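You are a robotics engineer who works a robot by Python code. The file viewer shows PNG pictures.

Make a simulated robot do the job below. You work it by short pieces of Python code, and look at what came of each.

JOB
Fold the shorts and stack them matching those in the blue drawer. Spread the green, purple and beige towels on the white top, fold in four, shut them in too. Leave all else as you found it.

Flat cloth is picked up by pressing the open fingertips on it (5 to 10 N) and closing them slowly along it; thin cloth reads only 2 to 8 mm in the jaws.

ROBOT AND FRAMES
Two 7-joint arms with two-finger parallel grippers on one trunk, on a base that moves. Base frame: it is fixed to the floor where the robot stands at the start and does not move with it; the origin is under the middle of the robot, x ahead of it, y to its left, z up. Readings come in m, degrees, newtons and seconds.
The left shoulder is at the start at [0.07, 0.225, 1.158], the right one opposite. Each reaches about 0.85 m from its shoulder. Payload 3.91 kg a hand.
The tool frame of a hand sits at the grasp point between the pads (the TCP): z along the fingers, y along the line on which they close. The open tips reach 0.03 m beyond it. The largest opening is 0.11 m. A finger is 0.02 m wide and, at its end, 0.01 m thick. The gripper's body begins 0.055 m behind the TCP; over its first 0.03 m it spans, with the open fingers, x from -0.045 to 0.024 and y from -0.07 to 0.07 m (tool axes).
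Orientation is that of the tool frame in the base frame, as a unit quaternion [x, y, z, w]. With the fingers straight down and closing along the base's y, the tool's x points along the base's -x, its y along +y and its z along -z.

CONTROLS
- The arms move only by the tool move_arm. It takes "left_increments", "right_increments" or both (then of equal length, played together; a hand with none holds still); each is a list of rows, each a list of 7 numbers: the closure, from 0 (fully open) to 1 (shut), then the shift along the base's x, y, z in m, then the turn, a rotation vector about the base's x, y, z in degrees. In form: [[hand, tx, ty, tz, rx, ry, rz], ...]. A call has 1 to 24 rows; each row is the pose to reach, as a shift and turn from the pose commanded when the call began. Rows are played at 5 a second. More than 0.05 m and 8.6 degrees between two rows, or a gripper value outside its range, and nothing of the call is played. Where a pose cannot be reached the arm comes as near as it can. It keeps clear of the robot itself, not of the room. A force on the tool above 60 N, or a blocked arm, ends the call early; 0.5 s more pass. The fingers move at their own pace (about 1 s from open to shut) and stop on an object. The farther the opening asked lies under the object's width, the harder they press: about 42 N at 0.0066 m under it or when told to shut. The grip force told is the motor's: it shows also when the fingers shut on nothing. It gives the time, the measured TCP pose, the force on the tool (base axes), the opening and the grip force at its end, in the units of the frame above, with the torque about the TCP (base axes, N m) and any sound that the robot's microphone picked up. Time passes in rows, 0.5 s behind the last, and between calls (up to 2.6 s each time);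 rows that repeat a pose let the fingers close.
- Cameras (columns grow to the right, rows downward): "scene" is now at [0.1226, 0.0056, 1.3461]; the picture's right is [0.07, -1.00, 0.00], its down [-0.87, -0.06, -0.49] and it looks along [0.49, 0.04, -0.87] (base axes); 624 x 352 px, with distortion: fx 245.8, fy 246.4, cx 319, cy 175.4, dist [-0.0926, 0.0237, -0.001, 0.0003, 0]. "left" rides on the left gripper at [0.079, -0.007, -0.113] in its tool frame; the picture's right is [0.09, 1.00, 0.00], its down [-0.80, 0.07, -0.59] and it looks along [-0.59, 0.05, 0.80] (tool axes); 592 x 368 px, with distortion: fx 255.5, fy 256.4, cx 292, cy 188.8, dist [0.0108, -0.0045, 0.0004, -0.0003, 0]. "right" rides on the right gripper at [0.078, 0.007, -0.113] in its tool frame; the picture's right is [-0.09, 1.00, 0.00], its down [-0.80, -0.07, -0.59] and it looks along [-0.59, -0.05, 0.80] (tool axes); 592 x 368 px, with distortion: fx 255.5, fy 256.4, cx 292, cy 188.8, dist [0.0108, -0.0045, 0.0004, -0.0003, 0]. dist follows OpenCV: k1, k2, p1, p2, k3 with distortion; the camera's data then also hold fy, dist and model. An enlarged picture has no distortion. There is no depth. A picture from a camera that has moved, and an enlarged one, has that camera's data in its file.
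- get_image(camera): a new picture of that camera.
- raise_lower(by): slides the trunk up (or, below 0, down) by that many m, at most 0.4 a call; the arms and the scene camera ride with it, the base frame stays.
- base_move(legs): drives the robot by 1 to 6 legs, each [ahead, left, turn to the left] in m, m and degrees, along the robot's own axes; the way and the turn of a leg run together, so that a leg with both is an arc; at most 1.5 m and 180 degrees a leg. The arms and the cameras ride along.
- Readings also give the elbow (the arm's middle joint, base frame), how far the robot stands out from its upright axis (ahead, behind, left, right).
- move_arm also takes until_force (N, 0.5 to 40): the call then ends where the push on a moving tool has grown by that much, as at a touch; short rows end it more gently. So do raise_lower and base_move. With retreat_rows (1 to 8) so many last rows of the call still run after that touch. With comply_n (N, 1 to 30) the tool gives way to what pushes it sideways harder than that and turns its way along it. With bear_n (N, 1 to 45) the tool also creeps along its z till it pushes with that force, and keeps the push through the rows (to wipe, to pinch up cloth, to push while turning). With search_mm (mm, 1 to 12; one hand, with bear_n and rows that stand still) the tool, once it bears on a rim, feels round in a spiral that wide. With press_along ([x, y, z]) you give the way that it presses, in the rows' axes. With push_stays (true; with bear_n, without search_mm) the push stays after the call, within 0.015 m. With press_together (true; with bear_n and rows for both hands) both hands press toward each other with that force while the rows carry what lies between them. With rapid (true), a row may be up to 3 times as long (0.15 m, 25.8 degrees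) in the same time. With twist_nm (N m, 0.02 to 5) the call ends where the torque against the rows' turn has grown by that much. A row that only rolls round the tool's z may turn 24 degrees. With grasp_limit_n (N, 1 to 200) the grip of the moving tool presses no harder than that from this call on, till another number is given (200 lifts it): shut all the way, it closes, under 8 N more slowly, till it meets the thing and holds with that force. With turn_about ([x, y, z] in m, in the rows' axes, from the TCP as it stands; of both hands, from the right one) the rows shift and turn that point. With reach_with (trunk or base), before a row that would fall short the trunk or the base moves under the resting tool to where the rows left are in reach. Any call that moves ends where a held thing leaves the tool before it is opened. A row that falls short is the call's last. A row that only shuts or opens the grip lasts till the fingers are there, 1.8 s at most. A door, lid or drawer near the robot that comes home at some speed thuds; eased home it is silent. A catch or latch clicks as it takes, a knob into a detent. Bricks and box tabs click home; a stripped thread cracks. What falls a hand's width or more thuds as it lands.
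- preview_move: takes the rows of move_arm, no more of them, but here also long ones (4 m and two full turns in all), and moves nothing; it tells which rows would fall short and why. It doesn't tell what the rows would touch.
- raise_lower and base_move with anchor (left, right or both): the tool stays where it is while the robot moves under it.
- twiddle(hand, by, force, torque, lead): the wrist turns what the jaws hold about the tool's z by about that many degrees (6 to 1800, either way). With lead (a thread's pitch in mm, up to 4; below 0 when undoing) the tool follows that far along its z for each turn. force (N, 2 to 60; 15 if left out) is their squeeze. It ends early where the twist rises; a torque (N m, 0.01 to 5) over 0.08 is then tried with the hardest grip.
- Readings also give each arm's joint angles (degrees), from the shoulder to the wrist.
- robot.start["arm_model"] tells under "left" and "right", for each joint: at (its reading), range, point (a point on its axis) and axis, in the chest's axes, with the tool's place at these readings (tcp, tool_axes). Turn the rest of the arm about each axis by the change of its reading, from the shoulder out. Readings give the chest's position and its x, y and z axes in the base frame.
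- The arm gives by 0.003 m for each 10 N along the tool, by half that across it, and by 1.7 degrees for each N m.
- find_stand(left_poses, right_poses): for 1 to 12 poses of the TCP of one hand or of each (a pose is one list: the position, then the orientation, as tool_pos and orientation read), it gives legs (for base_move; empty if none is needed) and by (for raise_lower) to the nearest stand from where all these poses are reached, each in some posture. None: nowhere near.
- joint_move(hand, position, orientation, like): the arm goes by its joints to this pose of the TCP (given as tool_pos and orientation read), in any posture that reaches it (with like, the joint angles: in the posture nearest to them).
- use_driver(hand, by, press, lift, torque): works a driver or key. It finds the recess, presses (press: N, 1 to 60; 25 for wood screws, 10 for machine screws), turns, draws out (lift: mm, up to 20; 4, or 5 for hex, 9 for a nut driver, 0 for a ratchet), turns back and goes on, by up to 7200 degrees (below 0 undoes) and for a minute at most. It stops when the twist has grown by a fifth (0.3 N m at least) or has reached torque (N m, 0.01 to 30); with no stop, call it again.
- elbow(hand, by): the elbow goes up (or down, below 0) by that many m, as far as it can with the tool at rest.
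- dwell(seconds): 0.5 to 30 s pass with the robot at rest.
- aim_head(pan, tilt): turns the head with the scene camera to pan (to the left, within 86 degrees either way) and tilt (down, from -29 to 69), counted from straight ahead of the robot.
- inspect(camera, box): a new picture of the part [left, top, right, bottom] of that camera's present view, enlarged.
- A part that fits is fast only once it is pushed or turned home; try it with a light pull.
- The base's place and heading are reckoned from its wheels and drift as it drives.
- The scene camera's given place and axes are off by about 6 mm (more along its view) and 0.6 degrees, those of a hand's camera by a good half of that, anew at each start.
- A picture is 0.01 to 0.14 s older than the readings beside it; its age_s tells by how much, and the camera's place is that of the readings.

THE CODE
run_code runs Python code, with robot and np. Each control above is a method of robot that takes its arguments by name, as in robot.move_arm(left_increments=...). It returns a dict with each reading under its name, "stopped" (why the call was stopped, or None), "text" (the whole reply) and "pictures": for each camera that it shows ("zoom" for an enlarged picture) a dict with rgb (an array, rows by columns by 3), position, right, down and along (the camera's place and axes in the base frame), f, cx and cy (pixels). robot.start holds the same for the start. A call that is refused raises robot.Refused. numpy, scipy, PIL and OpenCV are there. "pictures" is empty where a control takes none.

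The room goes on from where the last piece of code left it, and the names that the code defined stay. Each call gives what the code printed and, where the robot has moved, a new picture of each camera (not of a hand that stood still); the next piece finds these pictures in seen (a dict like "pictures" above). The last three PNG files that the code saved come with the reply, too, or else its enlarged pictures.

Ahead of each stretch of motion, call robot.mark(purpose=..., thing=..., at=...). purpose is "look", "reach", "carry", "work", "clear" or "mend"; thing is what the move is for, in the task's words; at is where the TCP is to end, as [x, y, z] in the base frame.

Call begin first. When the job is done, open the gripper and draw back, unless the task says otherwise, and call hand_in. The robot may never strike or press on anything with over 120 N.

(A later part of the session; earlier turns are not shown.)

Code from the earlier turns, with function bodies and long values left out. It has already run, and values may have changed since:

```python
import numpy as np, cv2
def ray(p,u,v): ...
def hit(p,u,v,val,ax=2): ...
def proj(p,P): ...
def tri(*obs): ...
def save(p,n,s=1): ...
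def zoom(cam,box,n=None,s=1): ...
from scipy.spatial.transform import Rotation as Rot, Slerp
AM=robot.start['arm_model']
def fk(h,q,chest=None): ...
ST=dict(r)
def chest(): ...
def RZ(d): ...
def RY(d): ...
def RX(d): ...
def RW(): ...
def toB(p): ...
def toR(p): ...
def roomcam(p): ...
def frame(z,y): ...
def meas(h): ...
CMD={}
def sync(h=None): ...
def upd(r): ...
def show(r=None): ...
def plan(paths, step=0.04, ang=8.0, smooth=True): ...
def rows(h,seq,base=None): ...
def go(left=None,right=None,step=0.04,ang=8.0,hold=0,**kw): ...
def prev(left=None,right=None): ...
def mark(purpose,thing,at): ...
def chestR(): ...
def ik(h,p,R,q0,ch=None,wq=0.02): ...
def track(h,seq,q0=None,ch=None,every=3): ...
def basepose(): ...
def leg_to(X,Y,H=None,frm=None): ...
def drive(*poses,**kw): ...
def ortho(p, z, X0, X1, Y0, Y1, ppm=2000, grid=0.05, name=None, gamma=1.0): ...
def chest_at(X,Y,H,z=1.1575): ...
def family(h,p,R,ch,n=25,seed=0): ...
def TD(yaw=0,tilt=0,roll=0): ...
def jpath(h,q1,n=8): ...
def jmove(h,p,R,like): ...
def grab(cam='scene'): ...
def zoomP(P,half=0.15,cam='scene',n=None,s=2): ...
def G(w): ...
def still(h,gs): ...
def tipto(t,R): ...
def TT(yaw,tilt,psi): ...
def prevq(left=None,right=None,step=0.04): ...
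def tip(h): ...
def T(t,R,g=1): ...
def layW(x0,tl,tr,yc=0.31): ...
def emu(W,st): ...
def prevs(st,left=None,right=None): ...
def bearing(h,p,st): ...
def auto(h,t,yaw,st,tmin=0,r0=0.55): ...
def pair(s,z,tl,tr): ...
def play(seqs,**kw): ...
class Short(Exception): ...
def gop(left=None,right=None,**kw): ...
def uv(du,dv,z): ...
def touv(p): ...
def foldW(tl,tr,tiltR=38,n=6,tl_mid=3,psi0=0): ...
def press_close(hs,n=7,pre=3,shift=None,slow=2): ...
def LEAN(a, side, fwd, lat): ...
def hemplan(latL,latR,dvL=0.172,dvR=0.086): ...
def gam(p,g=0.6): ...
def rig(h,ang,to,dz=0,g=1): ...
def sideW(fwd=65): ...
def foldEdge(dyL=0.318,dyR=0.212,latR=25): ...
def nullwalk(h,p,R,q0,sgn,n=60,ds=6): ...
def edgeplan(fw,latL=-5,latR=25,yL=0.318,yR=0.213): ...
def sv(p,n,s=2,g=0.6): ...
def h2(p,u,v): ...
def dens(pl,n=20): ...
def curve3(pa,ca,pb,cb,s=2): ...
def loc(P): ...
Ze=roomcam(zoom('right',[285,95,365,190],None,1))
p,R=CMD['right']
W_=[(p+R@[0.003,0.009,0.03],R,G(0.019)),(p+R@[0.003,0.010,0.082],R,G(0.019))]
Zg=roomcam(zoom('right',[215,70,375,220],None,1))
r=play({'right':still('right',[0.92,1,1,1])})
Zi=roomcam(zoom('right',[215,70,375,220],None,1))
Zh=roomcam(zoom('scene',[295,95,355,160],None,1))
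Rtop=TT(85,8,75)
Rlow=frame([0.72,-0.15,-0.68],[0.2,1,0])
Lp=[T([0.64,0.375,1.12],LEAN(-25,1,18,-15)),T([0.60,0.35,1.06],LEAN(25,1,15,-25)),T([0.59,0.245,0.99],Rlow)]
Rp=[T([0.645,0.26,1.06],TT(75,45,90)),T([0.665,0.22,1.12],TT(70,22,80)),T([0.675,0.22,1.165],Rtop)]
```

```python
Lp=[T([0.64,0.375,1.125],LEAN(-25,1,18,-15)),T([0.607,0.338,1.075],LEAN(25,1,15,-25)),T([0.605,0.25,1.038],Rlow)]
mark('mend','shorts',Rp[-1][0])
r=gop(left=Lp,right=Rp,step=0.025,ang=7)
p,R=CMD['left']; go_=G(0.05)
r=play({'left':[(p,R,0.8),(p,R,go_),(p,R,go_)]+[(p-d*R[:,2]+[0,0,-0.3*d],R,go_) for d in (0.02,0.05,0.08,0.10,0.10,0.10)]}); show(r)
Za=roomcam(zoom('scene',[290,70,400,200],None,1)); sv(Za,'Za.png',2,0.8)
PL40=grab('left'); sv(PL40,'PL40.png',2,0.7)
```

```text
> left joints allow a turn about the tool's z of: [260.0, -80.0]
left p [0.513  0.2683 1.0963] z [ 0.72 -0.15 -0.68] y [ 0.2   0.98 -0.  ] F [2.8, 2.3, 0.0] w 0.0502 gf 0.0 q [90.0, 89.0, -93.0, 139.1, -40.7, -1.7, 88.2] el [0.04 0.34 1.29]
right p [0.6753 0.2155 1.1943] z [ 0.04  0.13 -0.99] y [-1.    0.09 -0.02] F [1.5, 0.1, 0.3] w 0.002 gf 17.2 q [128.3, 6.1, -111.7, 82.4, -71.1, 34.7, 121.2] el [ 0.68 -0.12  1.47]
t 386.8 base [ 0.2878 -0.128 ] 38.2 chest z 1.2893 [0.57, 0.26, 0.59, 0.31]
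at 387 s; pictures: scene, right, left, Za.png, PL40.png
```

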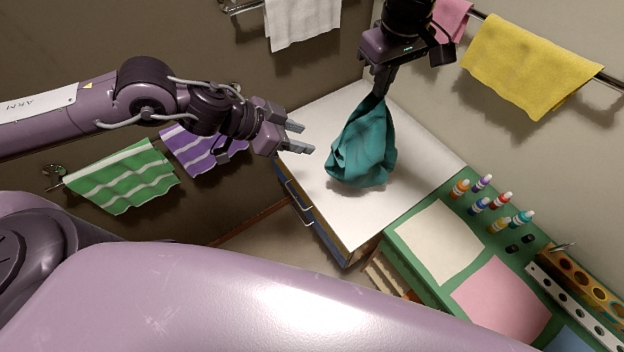

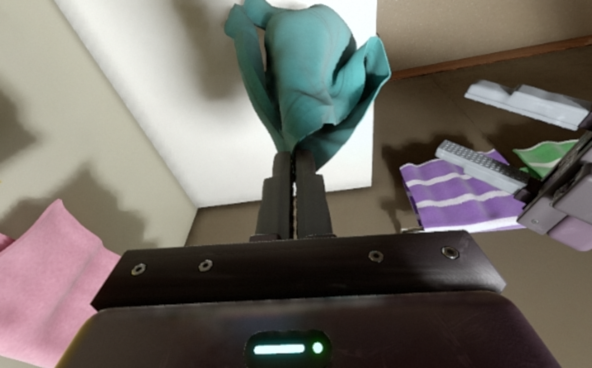

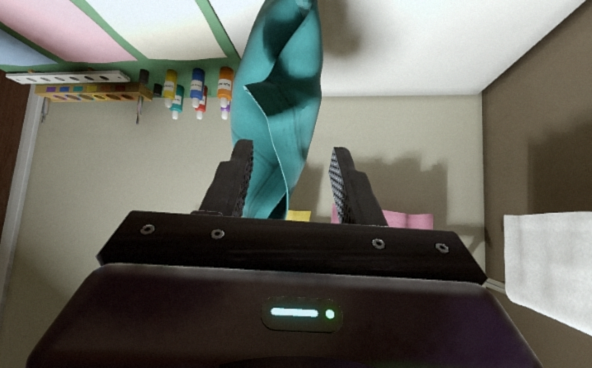

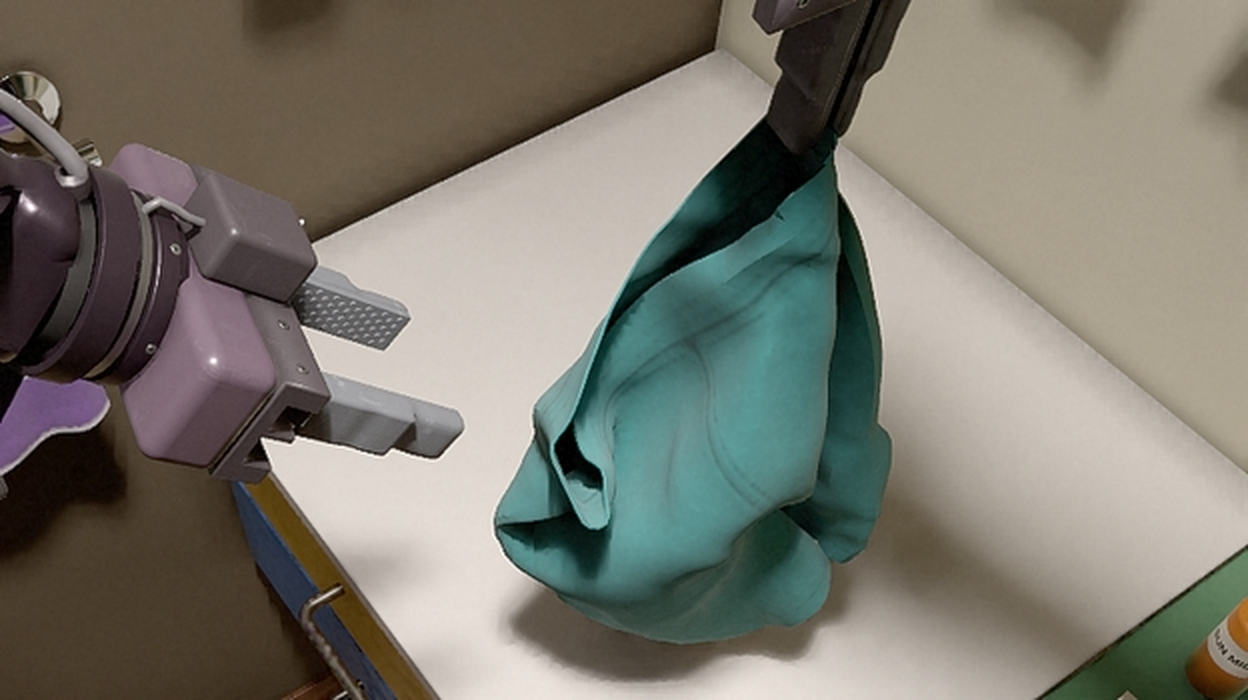

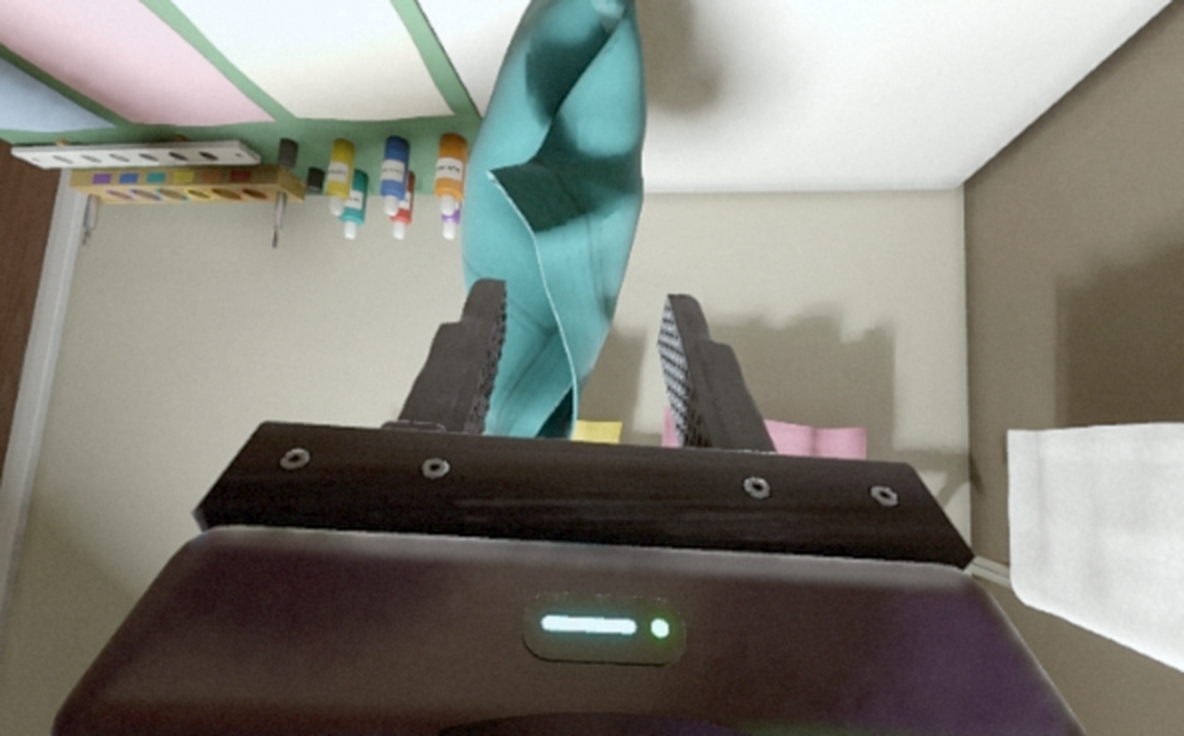

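```python
Zd=roomcam(zoom('scene',[320,120,375,180],None,1)); sv(Zd,'Zd.png',2,0.8)
Ze=roomcam(zoom('left',[220,55,340,200],None,1)); sv(Ze,'Ze.png',2,0.7)
Zf=roomcam(zoom('right',[290,20,410,170],None,1)); sv(Zf,'Zf.png',2,0.7)
print(tri(h2(Za,595,527),h2(PL40,492,170)))
```

```text
(array([0.5901, 0.2082, 0.9989]), [0.0002701082584835281, 0.0002701082584835076])
at 390 s; pictures: Zd.png, Ze.png, Zf.png
```

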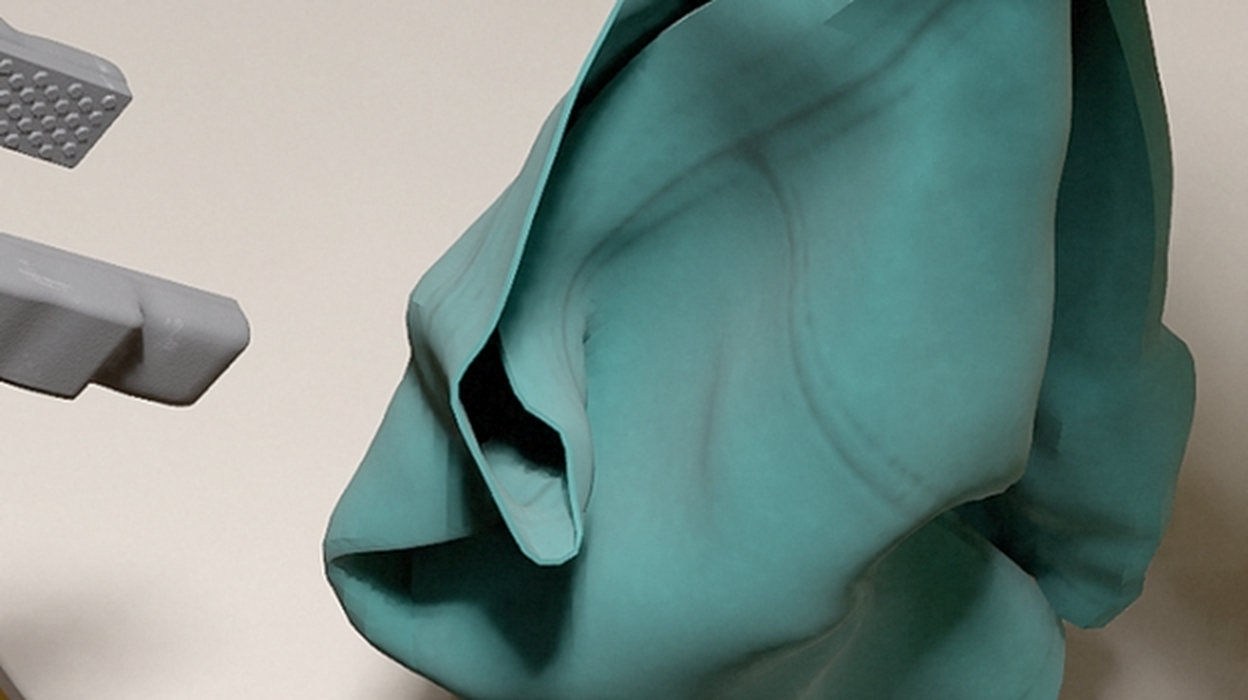

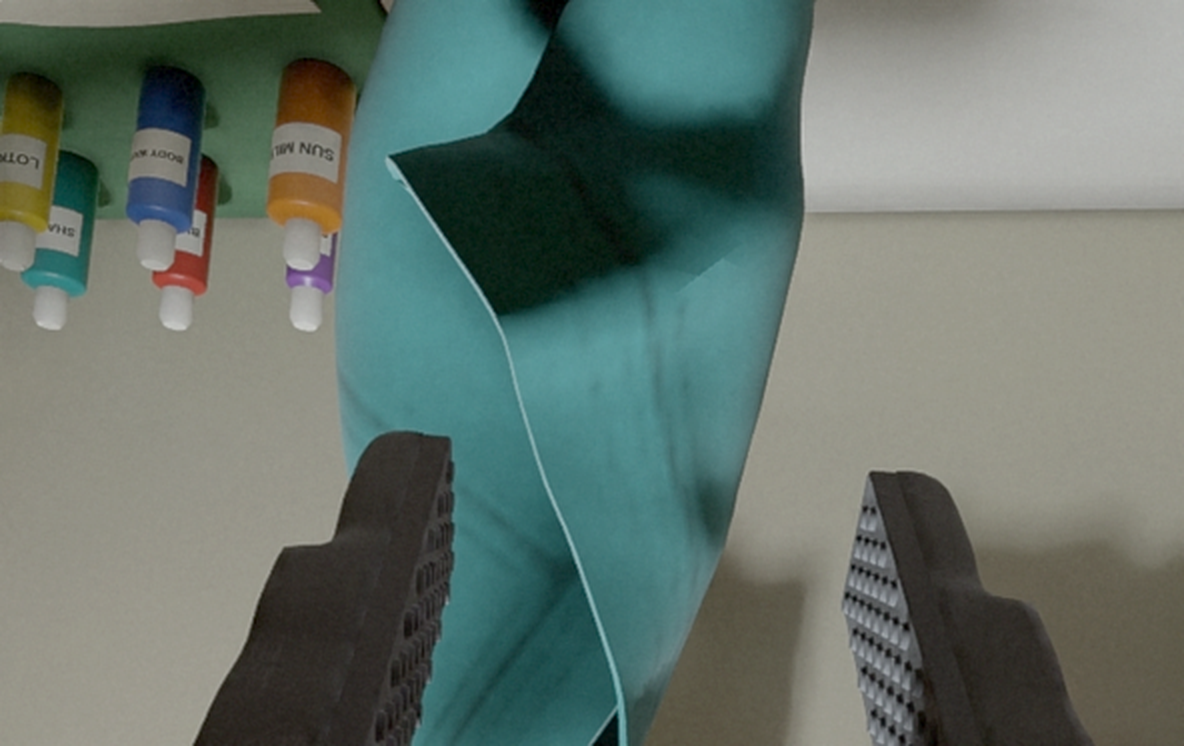

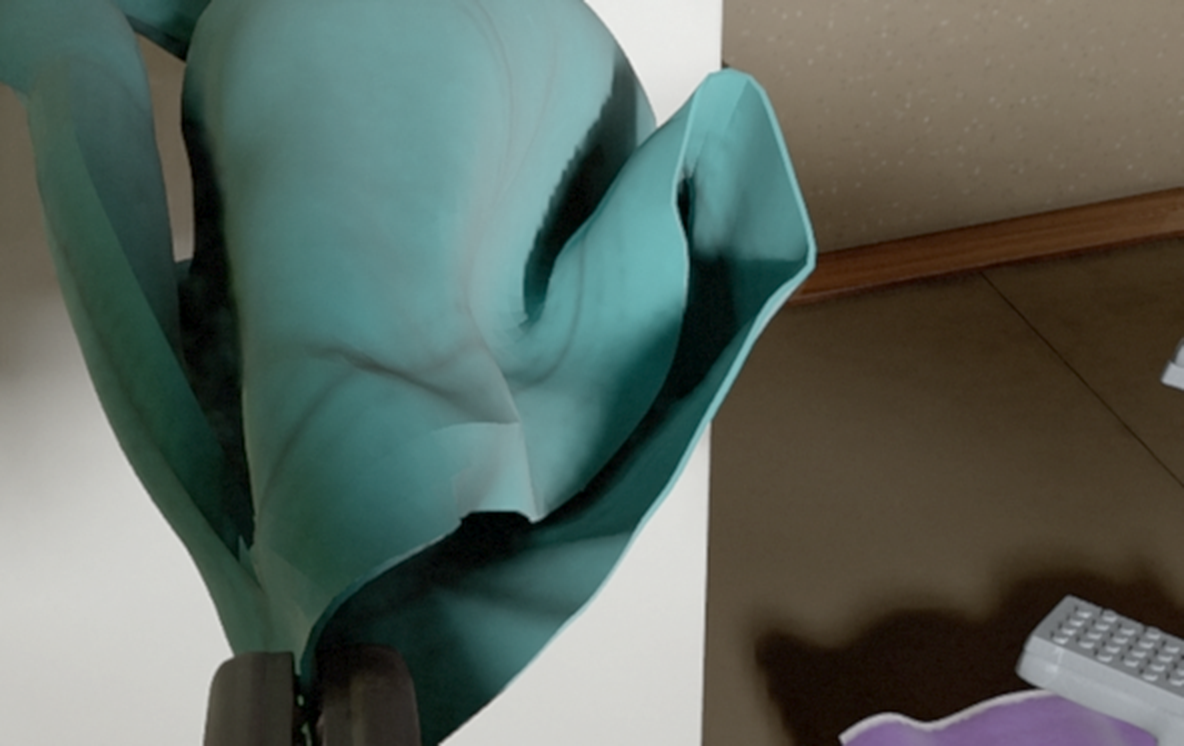

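```python
be=[(388,160),(420,205),(470,275),(500,318),(515,380),(540,465),(570,540),(595,610),(617,690)]
bd_=[(550,563),(528,555),(495,485),(457,405),(457,385),(495,330),(525,230),(550,160),(580,85),(620,0)]
C=curve3(Ze,be,Zd,bd_); L_=0
for i,(p,e_,j) in enumerate(C):
    if i: L_+=np.linalg.norm(p-C[i-1][0])
    print('back',be[i],p.round(3),round(e_,4),dens(bd_)[j].round(),round(L_,3))
ff=[(728,70),(700,85),(688,130),(682,175),(675,205),(686,250),(686,310),(665,380),(620,450),(580,490),(535,520)]
fd_=[(550,563),(575,555),(580,530),(570,490),(565,435),(528,410),(505,370),(500,335),(515,270),(545,180),(575,115),(640,50),(710,0),(760,-30)]
C=curve3(Zf,ff,Zd,fd_); L_=0
for i,(p,e_,j) in enumerate(C):
    if i: L_+=np.linalg.norm(p-C[i-1][0])
    print('front',ff[i],p.round(3),round(e_,4),dens(fd_)[j].round(),round(L_,3))
print(tri(h2(Zd,550,563),h2(Ze,388,160),h2(Zf,728,70)),tri(h2(Zd,457,390),h2(Ze,500,318),h2(Zf,812,260)),tri(h2(Zd,748,150),h2(Ze,572,570)),tri(h2(Zd,565,435),h2(Zf,682,175)),tri(h2(Zd,528,410),h2(Zf,686,250)),sep='\n')
```

```text
back (388, 160) [0.59  0.204 1.001] 0.0003 [550. 563.] 0
back (420, 205) [0.585 0.212 1.011] 0.0002 [512. 520.] 0.014
back (470, 275) [0.583 0.222 1.024] 0.0001 [478. 449.] 0.031
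back (500, 318) [0.582 0.228 1.032] 0.0001 [457. 405.] 0.041
back (515, 380) [0.587 0.23  1.041] 0.0 [474. 360.] 0.051
back (540, 465) [0.596 0.233 1.053] 0.0 [507. 290.] 0.066
back (570, 540) [0.604 0.238 1.064] 0.0001 [529. 220.] 0.081
back (595, 610) [0.612 0.242 1.075] 0.0001 [554. 149.] 0.095
back (617, 690) [0.621 0.245 1.089] 0.0 [588.  68.] 0.111
front (728, 70) [0.592 0.201 1.019] 0.0 [576. 516.] 0
front (700, 85) [0.596 0.205 1.012] 0.0 [576. 516.] 0.009
front (688, 130) [0.599 0.212 1.015] 0.0 [569. 476.] 0.017
front (682, 175) [0.601 0.218 1.021] 0.0001 [561. 432.] 0.026
front (675, 205) [0.601 0.224 1.018] 0.0001 [543. 420.] 0.034
front (686, 250) [0.6   0.232 1.021] 0.0001 [514. 386.] 0.043
front (686, 310) [0.602 0.24  1.032] 0.0 [503. 322.] 0.056
front (665, 380) [0.61  0.244 1.053] 0.0 [530. 225.] 0.078
front (620, 450) [0.621 0.249 1.068] 0.0 [568. 131.] 0.098
front (580, 490) [0.634 0.231 1.111] 0.0002 [710.   0.] 0.147
front (535, 520) [0.641 0.239 1.103] 0.0016 [710.   0.] 0.161
(array([0.5888, 0.2046, 1.0016]), [0.0011591172966453215, 0.0007722357782310386, 0.0014799801819438845])
(array([0.5802, 0.2304, 1.0354]), [0.0027707678898617333, 0.0023986530912527694, 0.002858456090461137])
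(array([0.6505, 0.2293, 1.0611]), [0.0011286969697996843, 0.00112869696979964])
(array([0.601 , 0.2173, 1.0214]), [0.0003594572056611677, 0.0003594572056610854])
(array([0.6   , 0.2306, 1.0185]), [0.0027746296826122916, 0.0027746296826123493])
at 390 s; pictures: none, as the robot has not moved
```

```python
Rtop2=TT(5,8,40); Rl2=frame([0.81,0,-0.58],[0,1,0])
mark('mend','shorts',tipto([0.565,0.305,1.062],Rl2))
r=gop(left=[T([0.535,0.28,1.072],Rlow,G(0.05)),T([0.565,0.305,1.062],Rl2,G(0.05))],right=[T([0.675,0.22,1.165],TT(40,8,55)),T([0.675,0.22,1.165],Rtop2)],ang=6,hold=4); show(r)
Zd=roomcam(zoom('scene',[300,95,375,175],None,1)); sv(Zd,'Zd.png',2,0.8)
Ze=roomcam(zoom('left',[215,50,375,215],None,1)); sv(Ze,'Ze.png',2,0.7)
```

```text
Traceback (most recent call last):
  File "code132", line 4, in <module>
    r=gop(left=[T([0.535,0.28,1.072],Rlow,G(0.05)),T([0.565,0.305,1.062],Rl2,G(0.05))],right=[T([0.675,0.22,1.165],TT(40,8,55)),T([0.675,0.22,1.165],Rtop2)],ang=6,hold=4); show(r)
  File "code59", line 20, in gop
    if 'every row' not in t: raise Short(t)
                             ^^^^^^^^^^^^^^
Short: right hand would fall short: row 8, 9, 10 (row 8: joint 5, 7 at its end (1 is at the shoulder); short by 0.002 m and 7.0 degrees; another posture of the arm reaches the last pose; with reach_with the robot looks for a place from which the rows are in reach)
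at 390 s; pictures: scene
```

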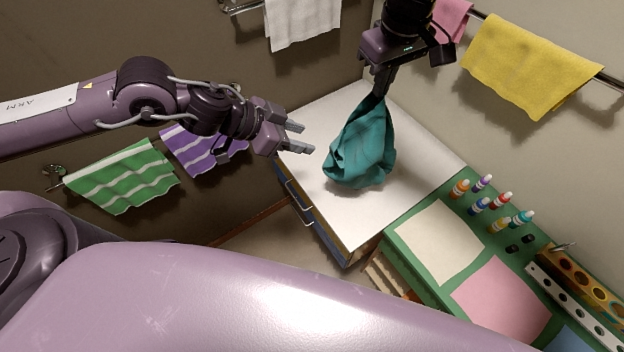

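```python
Rtop2=TT(35,12,60); Rl2=RZ(27)@frame([0.81,0,-0.58],[0,1,0])
Lp=[T([0.548,0.25,1.063],Rl2,G(0.05))]; Rp=[T([0.675,0.22,1.165],Rtop2)]
mark('mend','shorts',Lp[-1][0])
r=gop(left=Lp,right=Rp,ang=6,hold=4); show(r)
Zd=roomcam(zoom('scene',[300,100,385,185],None,1)); sv(Zd,'Zd.png',2,0.8)
Ze=roomcam(zoom('left',[215,50,375,215],None,1)); sv(Ze,'Ze.png',2,0.7)
```

```text
Traceback (most recent call last):
  File "code133", line 5, in <module>
    r=gop(left=Lp,right=Rp,ang=6,hold=4); show(r)
  File "code59", line 20, in gop
    if 'every row' not in t: raise Short(t)
                             ^^^^^^^^^^^^^^
Short: left hand would fall short: row 5, 6, 7 (row 5: joint 4, 5 at its end (1 is at the shoulder); short by 0.007 m and 7.0 degrees; the last pose is in reach with the trunk moved by 0.05 m; with reach_with the robot looks for a place from which the rows are in reach)
at 390 s; pictures: scene
```

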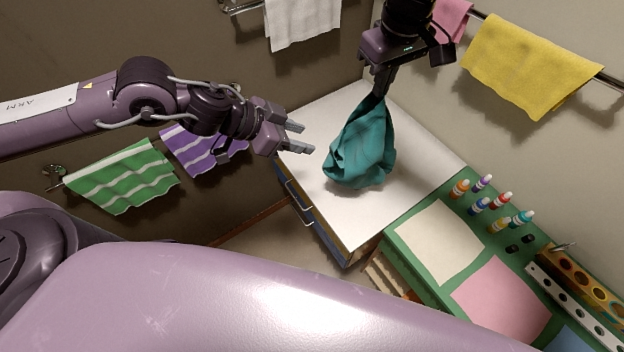

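```python
Lp=[T([0.60,0.28,1.063],Rl2,G(0.05))]; Rp=[T([0.73,0.25,1.165],Rtop2)]
mark('mend','shorts',Lp[-1][0])
r=gop(left=Lp,right=Rp,ang=6,hold=4); show(r)
c_=proj(grab('scene'),[[0.665,0.305,1.02]])[0]
Zd=roomcam(zoom('scene',[int(c_[0])-30,int(c_[1])-35,int(c_[0])+40,int(c_[1])+25],None,1)); sv(Zd,'Zd.png',2,0.8)
Ze=roomcam(zoom('left',[215,50,375,215],None,1)); sv(Ze,'Ze.png',2,0.7)
```

```text
> left joints allow a turn about the tool's z of: [330.0, -40.0]
  > right joints allow a turn about the tool's z of: [10.0, -360.0]
left p [0.5804 0.2685 1.0804] z [ 0.72  0.37 -0.59] y [-0.46  0.89  0.  ] F [1.7, 2.5, 0.1] w 0.0502 gf 0.1 q [87.4, 59.4, -95.5, 137.4, -52.6, -54.0, 137.9] el [0.18 0.39 1.28]
right p [0.7287 0.2442 1.1944] z [ 0.11  0.18 -0.98] y [-0.58  0.81  0.08] F [0.3, 1.4, 0.7] w 0.002 gf 17.2 q [123.8, 3.5, -111.9, 70.4, -73.9, 29.4, 161.5] el [ 0.68 -0.1   1.45]
t 392.9 base [ 0.2877 -0.128 ] 38.2 chest z 1.289 [0.61, 0.26, 0.54, 0.3]
at 394 s; pictures: scene, right, left, Zd.png, Ze.png
```

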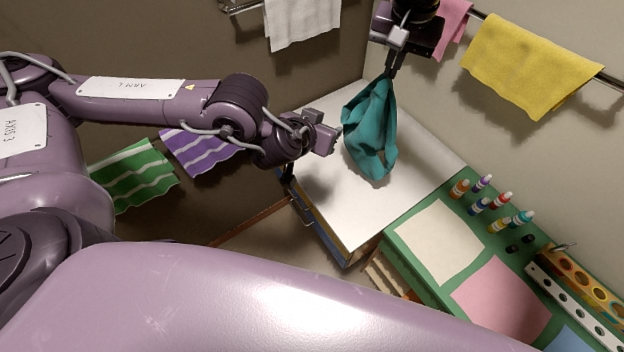

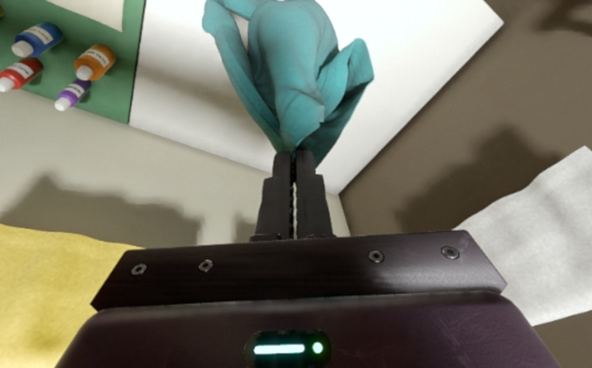

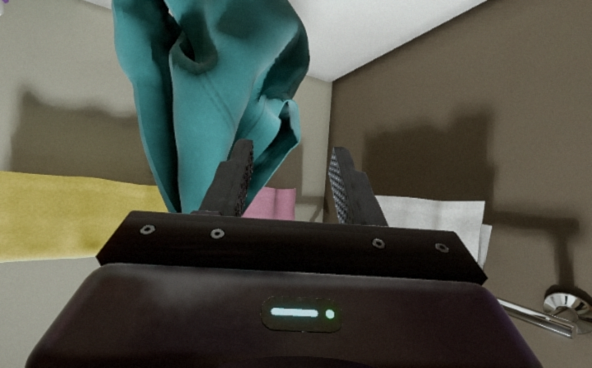

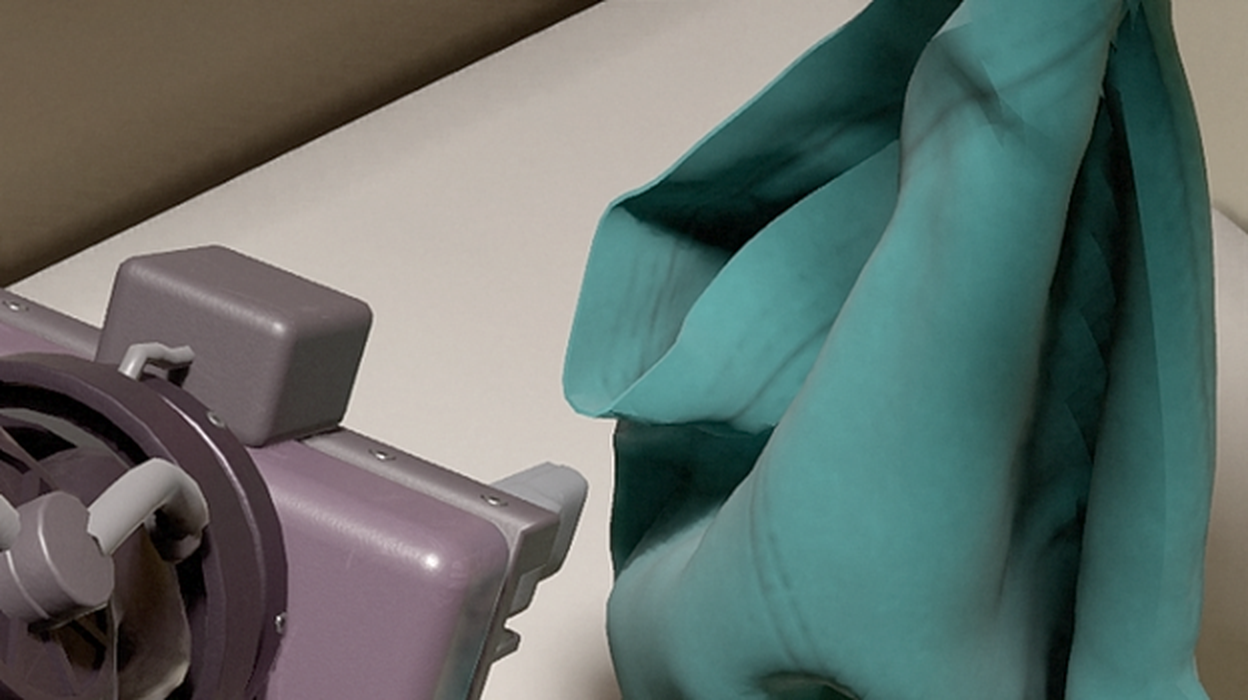

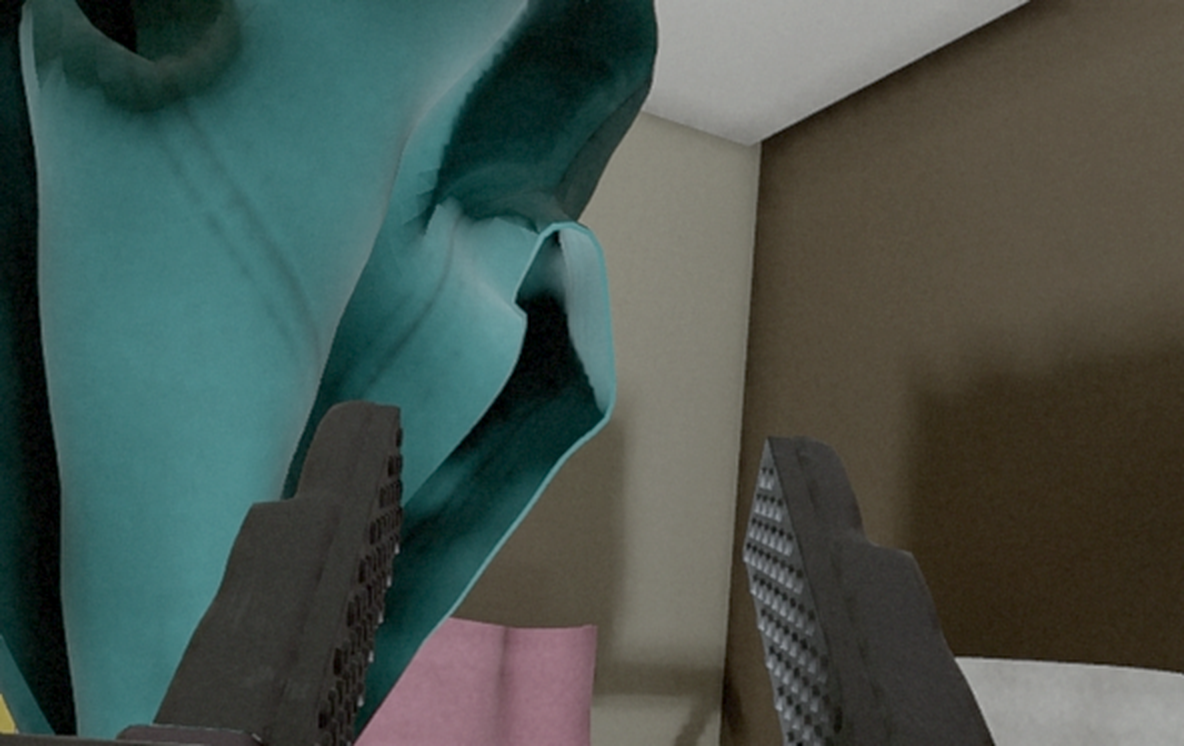

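```python
Zd=roomcam(zoom('scene',[int(c_[0])-30,int(c_[1])-35,int(c_[0])+40,int(c_[1])+25],None,1)); sv(Zd,'Zd.png',2,0.8)
Ze=roomcam(zoom('left',[215,50,375,215],None,1)); sv(Ze,'Ze.png',2,0.7)
p,R=meas('left')
for nm,d_,e_ in (('apex',(585,412),(565,225)),('backkink',(612,205),(610,412)),('frontkink',(672,350),(517,305)),('seam down',(735,425),(530,205))):
    P=tri(h2(Zd,*d_),h2(Ze,*e_)); print(nm,P,(R.T@(P[0]-p)).round(4))
print('tips in cam:',proj(Ze,[p+R@[x_,y_,0.03] for x_,y_ in((-0.01,0.025),(0.01,0.025),(-0.01,-0.025),(0.01,-0.025))])*2)
```

```text
apex (array([0.6824, 0.3191, 0.9995]), [0.0014237699529594933, 0.0014237699529596945]) [-0.0013 -0.0017  0.1397]
backkink (array([0.7047, 0.3453, 1.0324]), [0.0002723816484075144, 0.0002723816484075864]) [-0.0466  0.0115  0.1461]
frontkink (array([0.7025, 0.3167, 1.0122]), [0.0006261552937684838, 0.0006261552937687014]) [-0.0214 -0.0129  0.1458]
seam down (array([0.7238, 0.3215, 0.9784]), [0.007765983311644877, 0.0077659833116449205]) [-0.0065 -0.0184  0.1828]
tips in cam: [[743.3331 545.4083]
 [768.8747 420.6794]
 [397.8923 518.925 ]
 [397.3768 390.1054]]
at 396 s; pictures: Zd.png, Ze.png
```

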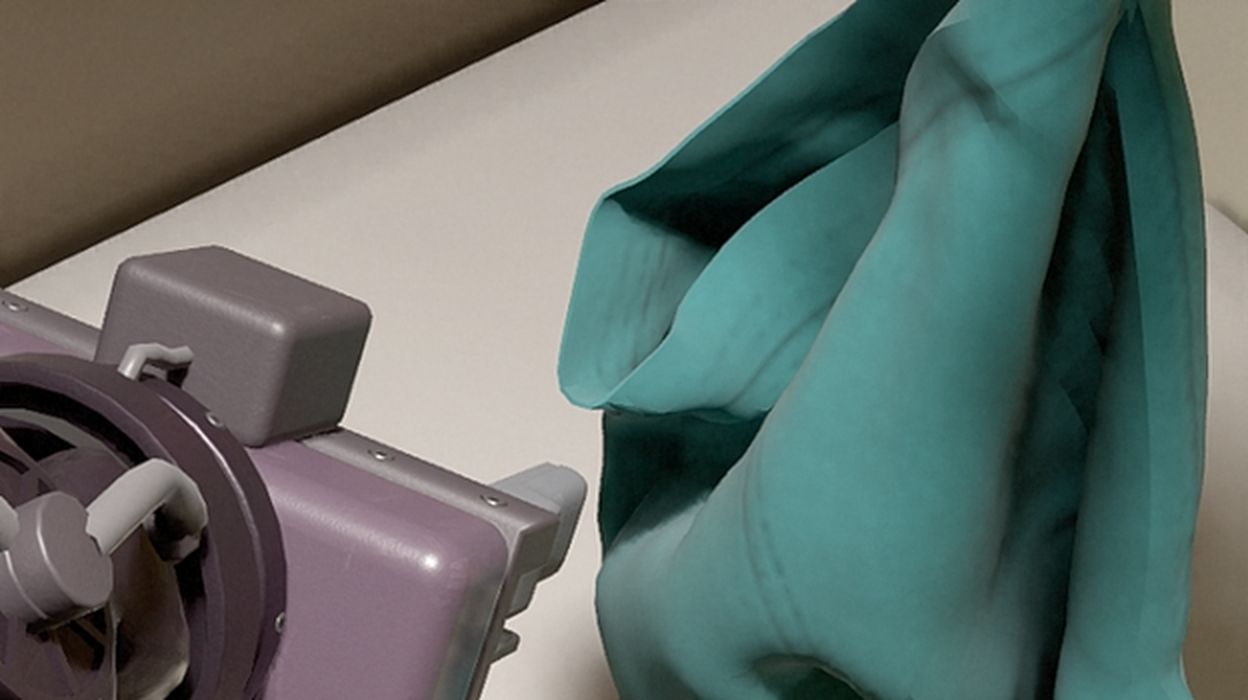

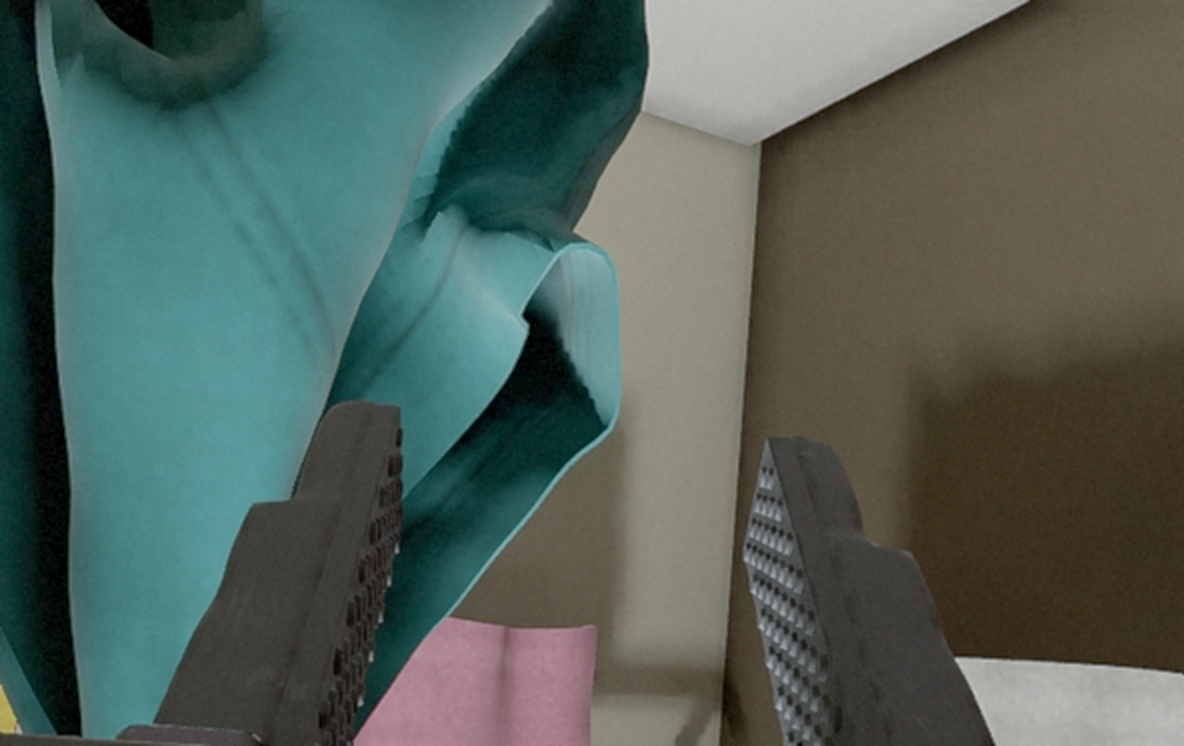

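```python
Pe=p+R@[-0.015,-0.001,0.139]
Rg=RZ(12)@frame([0.81,0,-0.58],[0,1,0])
Lp=[T(Pe-0.035*Rg[:,2],Rg,G(0.055)),T(Pe+0.021*Rg[:,2],Rg,G(0.055))]
mark('mend','shorts',Lp[-1][0])
r=gop(left=Lp,step=[0.028,0.016])
Ze=roomcam(zoom('left',[215,50,375,215],None,1)); sv(Ze,'Ze.png',2,0.7)
r=play({'left':still('left',[0.65,0.8,0.92,1,1,1])}); show(r)
Zf=roomcam(zoom('left',[215,50,375,215],None,1)); sv(Zf,'Zf.png',2,0.7)
```

```text
> left joints allow a turn about the tool's z of: [290.0, -160.0]
left p [0.6834 0.3208 1.0167] z [ 0.79  0.17 -0.58] y [-0.21  0.98 -0.  ] F [2.9, 2.7, -1.7] w 0.003 gf 42.1 q [80.4, 53.4, -101.5, 110.5, -18.2, -31.0, 97.4] el [0.21 0.39 1.25]
right p [0.7284 0.2443 1.1944] z [ 0.11  0.18 -0.98] y [-0.58  0.81  0.08] F [2.6, 0.6, 2.8] w 0.002 gf 17.4 q [123.8, 3.6, -111.9, 70.7, -73.8, 29.2, 161.7] el [ 0.68 -0.1   1.45]
t 400.9 base [ 0.2878 -0.128 ] 38.2 chest z 1.29 [0.62, 0.26, 0.53, 0.3]
at 401 s; pictures: scene, left, Ze.png, Zf.png
```

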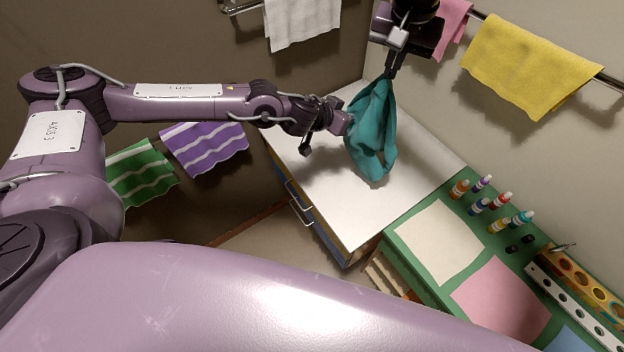

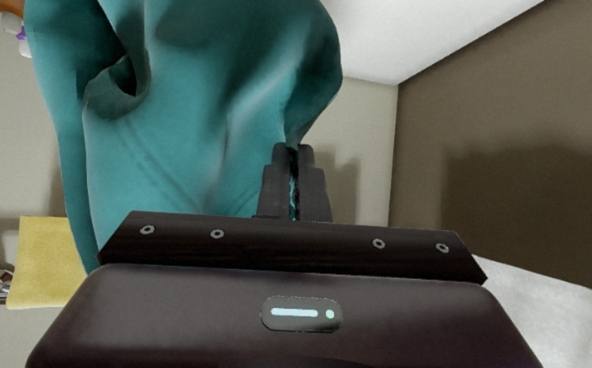

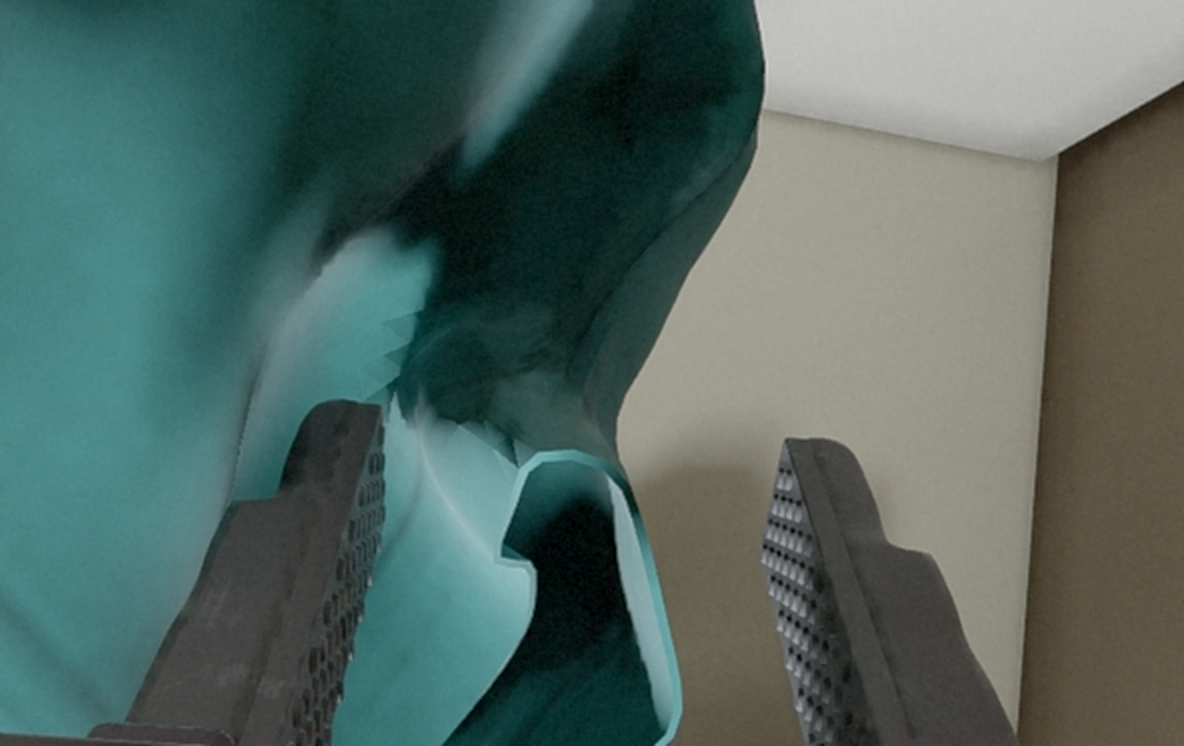

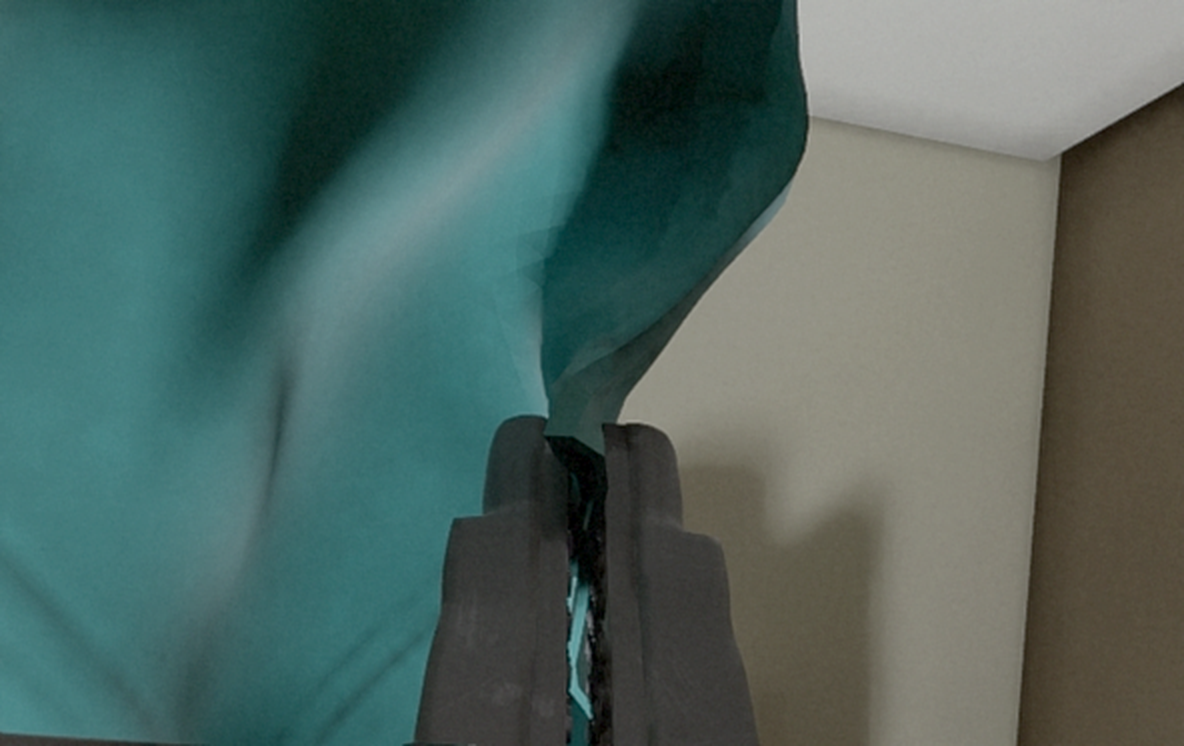

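```python
Lp=[T([0.66,0.355,1.04],LEAN(45,1,25,-30)),T([0.60,0.372,1.10],LEAN(0,1,22,-10))]
for yw,tl in ((20,25),(30,25),(35,25),(45,25)):
    Rp=[T([0.675,0.205,1.135],TT(35,18,60)),T([0.60,0.167,1.10],TT(yw,tl,65))]
    print(yw,prevq(Lp,Rp)[:150])
for yw in (0,10,20,30):
    print(yw,prevq(right=[T([0.66,0.167,1.0],TT(35,22,60)),T([0.79,0.165,0.775],TT(yw,20,55))])[:150])
```

```text
20 right hand would fall short: row 8, 9, 10, 11, 12, 13 (row 8: joint 5, 7 at its end (1 is at the shoulder); short by 0.009 m and 1.0 degrees; another 
30 right hand would fall short: row 8, 9, 10, 11, 12, 13 (row 8: joint 5, 7 at its end (1 is at the shoulder); short by 0.008 m and 1.0 degrees; another 
35 right hand would fall short: row 8, 9, 10, 11, 12, 13 (row 8: joint 5, 7 at its end (1 is at the shoulder); short by 0.007 m and 1.0 degrees; another 
45 right hand would fall short: row 8, 9, 10, 11, 12, 13 (row 8: joint 5, 7 at its end (1 is at the shoulder); short by 0.006 m and 0.0 degrees; another 
0 right hand would fall short: row 5 (row 5: joint 5, 7 at its end (1 is at the shoulder); short by 0.02 m and 1.0 degrees; another posture of the arm r
10 right hand would fall short: row 5 (row 5: joint 5, 7 at its end (1 is at the shoulder); short by 0.02 m and 1.0 degrees; another posture of the arm r
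20 right hand would fall short: row 5 (row 5: joint 5, 7 at its end (1 is at the shoulder); short by 0.02 m and 1.0 degrees; another posture of the arm r
30 right hand would fall short: row 5 (row 5: joint 5, 7 at its end (1 is at the shoulder); short by 0.02 m and 1.0 degrees; another posture of the arm r
at 401 s; pictures: scene
```

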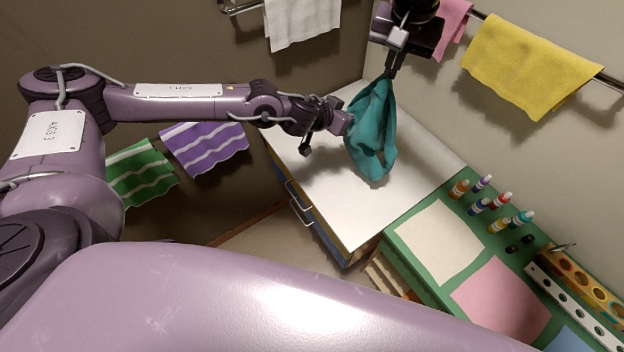

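```python
print(np.array(AM['right']['range']).round(0).tolist())
for tp,R_ in (([0.60,0.167,1.10],TT(20,30,65)),([0.79,0.165,0.775],TT(10,20,55)),([0.79,0.165,0.775],TT(45,20,55))):
    F_=family('right',tipto(tp,R_),R_,chestR(),n=20)
    F_.sort(key=lambda x:x[1][3][2])
    print(tp)
    for q_,P_ in F_[::2]: print('  ',q_.round(0),P_[3].round(2))
for yw in (45,55,65,75):
    Rp=[T([0.675,0.205,1.135],TT(yw,14,60)),T([0.60,0.167,1.10],TT(yw,18,65)),T([0.55,0.167,1.0],TT(yw,15,65)),T([0.79,0.165,0.775],TT(yw,15,55))]
    print(yw,prevq(right=Rp)[:130])
```

```text
[[-66.0, 170.0], [-23.0, 147.0], [-147.0, 147.0], [2.0, 144.0], [-84.0, 84.0], [-115.0, 115.0], [-172.0, 172.0]]
[0.6, 0.167, 1.1]
   [  18.   -5.  -40.  128.   -0. -115.   60.] [ 0.54 -0.16  1.01]
   [  18.   -5.  -40.  128.   -0. -115.   60.] [ 0.54 -0.16  1.01]
   [ 102.   20.  -85.  122.  -84.  -15. -150.] [ 0.76 -0.15  1.35]
[0.79, 0.165, 0.775]
   [ 17.   6. -21.  76. -26. -67.  75.] [ 0.58 -0.21  1.01]
   [ 14. -23.  -0.  73.  39. -62.  -9.] [ 0.48 -0.11  1.03]
   [ 14. -23.  -0.  73.  39. -62.  -9.] [ 0.48 -0.11  1.03]
   [  88.   11. -140.   75.  -29.   -7. -172.] [ 0.74 -0.11  1.26]
   [  88.   11. -140.   75.  -29.   -7. -172.] [ 0.74 -0.11  1.26]
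[0.79, 0.165, 0.775]
   [ 12. -13. -10.  76.  22. -68. -18.] [ 0.5  -0.16  1.01]
   [ 14. -23.  -0.  73.  39. -62. -44.] [ 0.48 -0.11  1.03]
   [ 25.  14. -33.  73. -43. -60.  67.] [ 0.63 -0.22  1.03]
   [  70.   23. -105.   72.  -44.  -21.  127.] [ 0.75 -0.17  1.19]
45 right hand would fall short: row 4, 5, 6, 7, 8 (row 4: joint 5, 7 at its end (1 is at the shoulder); short by 0.017 m and 1.0 degr
55 every row is in reach
65 every row is in reach
75 every row is in reach
at 401 s; pictures: scene
```

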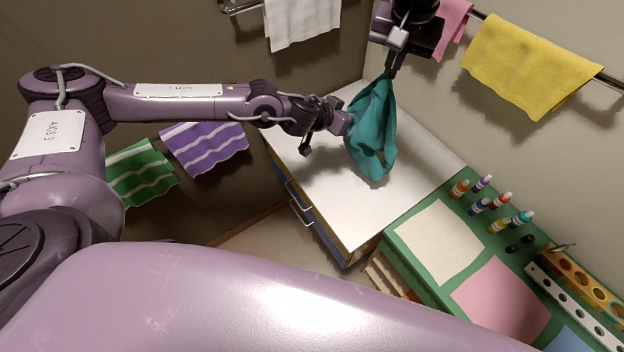

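```python
for tp,R_ in (([0.62,0.167,1.07],TT(55,35,70)),([0.66,0.167,1.07],TT(55,45,68)),([0.66,0.167,1.07],TT(55,55,68))):
    pp=tipto(tp,R_); q_=np.array(ST['right_joint angles'])
    p0,R0=CMD['right']; sl=Slerp([0,1],Rot.from_matrix([R0,R_]))
    for f in np.linspace(0.1,1,10): q_,e1,e2,P_=ik('right',p0+(pp-p0)*f,sl(f).as_matrix(),q_,None,0.2)
    print(tp,q_.round(0),round(e1,1),round(e2,1),P_[3].round(2))
    for sg in (1,-1):
        o=nullwalk('right',pp,R_,q_,sg,n=50)
        if o: print('  ',sg,len(o),[(x[0].round(0).tolist(),x[1].round(2).tolist()) for x in (o[len(o)//2],o[-1])])
```

```text
[0.62, 0.167, 1.07] [ 110.   26. -103.  127.  -63.  -20.  172.] 0.1 0.1 [ 0.76 -0.19  1.38]
   -1 7 [([96.0, 28.0, -89.0, 125.0, -75.0, -25.0, 168.0], [0.78, -0.18, 1.32]), ([86.0, 27.0, -79.0, 124.0, -84.0, -29.0, 166.0], [0.77, -0.18, 1.27])]
[0.66, 0.167, 1.07] [ 118.   32. -117.  130.  -46.  -30.  165.] 0.1 0.1 [ 0.76 -0.22  1.41]
   1 4 [([128.0, 26.0, -127.0, 131.0, -38.0, -28.0, 170.0], [0.73, -0.21, 1.45]), ([131.0, 24.0, -130.0, 131.0, -35.0, -27.0, 171.0], [0.72, -0.2, 1.46])]
   -1 15 [([89.0, 39.0, -88.0, 129.0, -65.0, -38.0, 154.0], [0.78, -0.24, 1.29]), ([63.0, 34.0, -62.0, 127.0, -82.0, -47.0, 147.0], [0.76, -0.23, 1.18])]
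[0.66, 0.167, 1.07] [ 114.   36. -121.  134.  -34.  -46.  155.] 0.3 0.3 [ 0.77 -0.24  1.38]
   1 7 [([127.0, 26.0, -134.0, 135.0, -26.0, -43.0, 163.0], [0.74, -0.21, 1.44]), ([135.0, 16.0, -142.0, 135.0, -19.0, -42.0, 171.0], [0.7, -0.18, 1.49])]
   -1 50 [([18.0, 25.0, -30.0, 133.0, -59.0, -66.0, 93.0], [0.64, -0.28, 1.03]), ([-9.0, -3.0, -33.0, 135.0, 21.0, -73.0, -12.0], [0.44, -0.25, 0.99])]
at 401 s; pictures: none, as the robot has not moved
```

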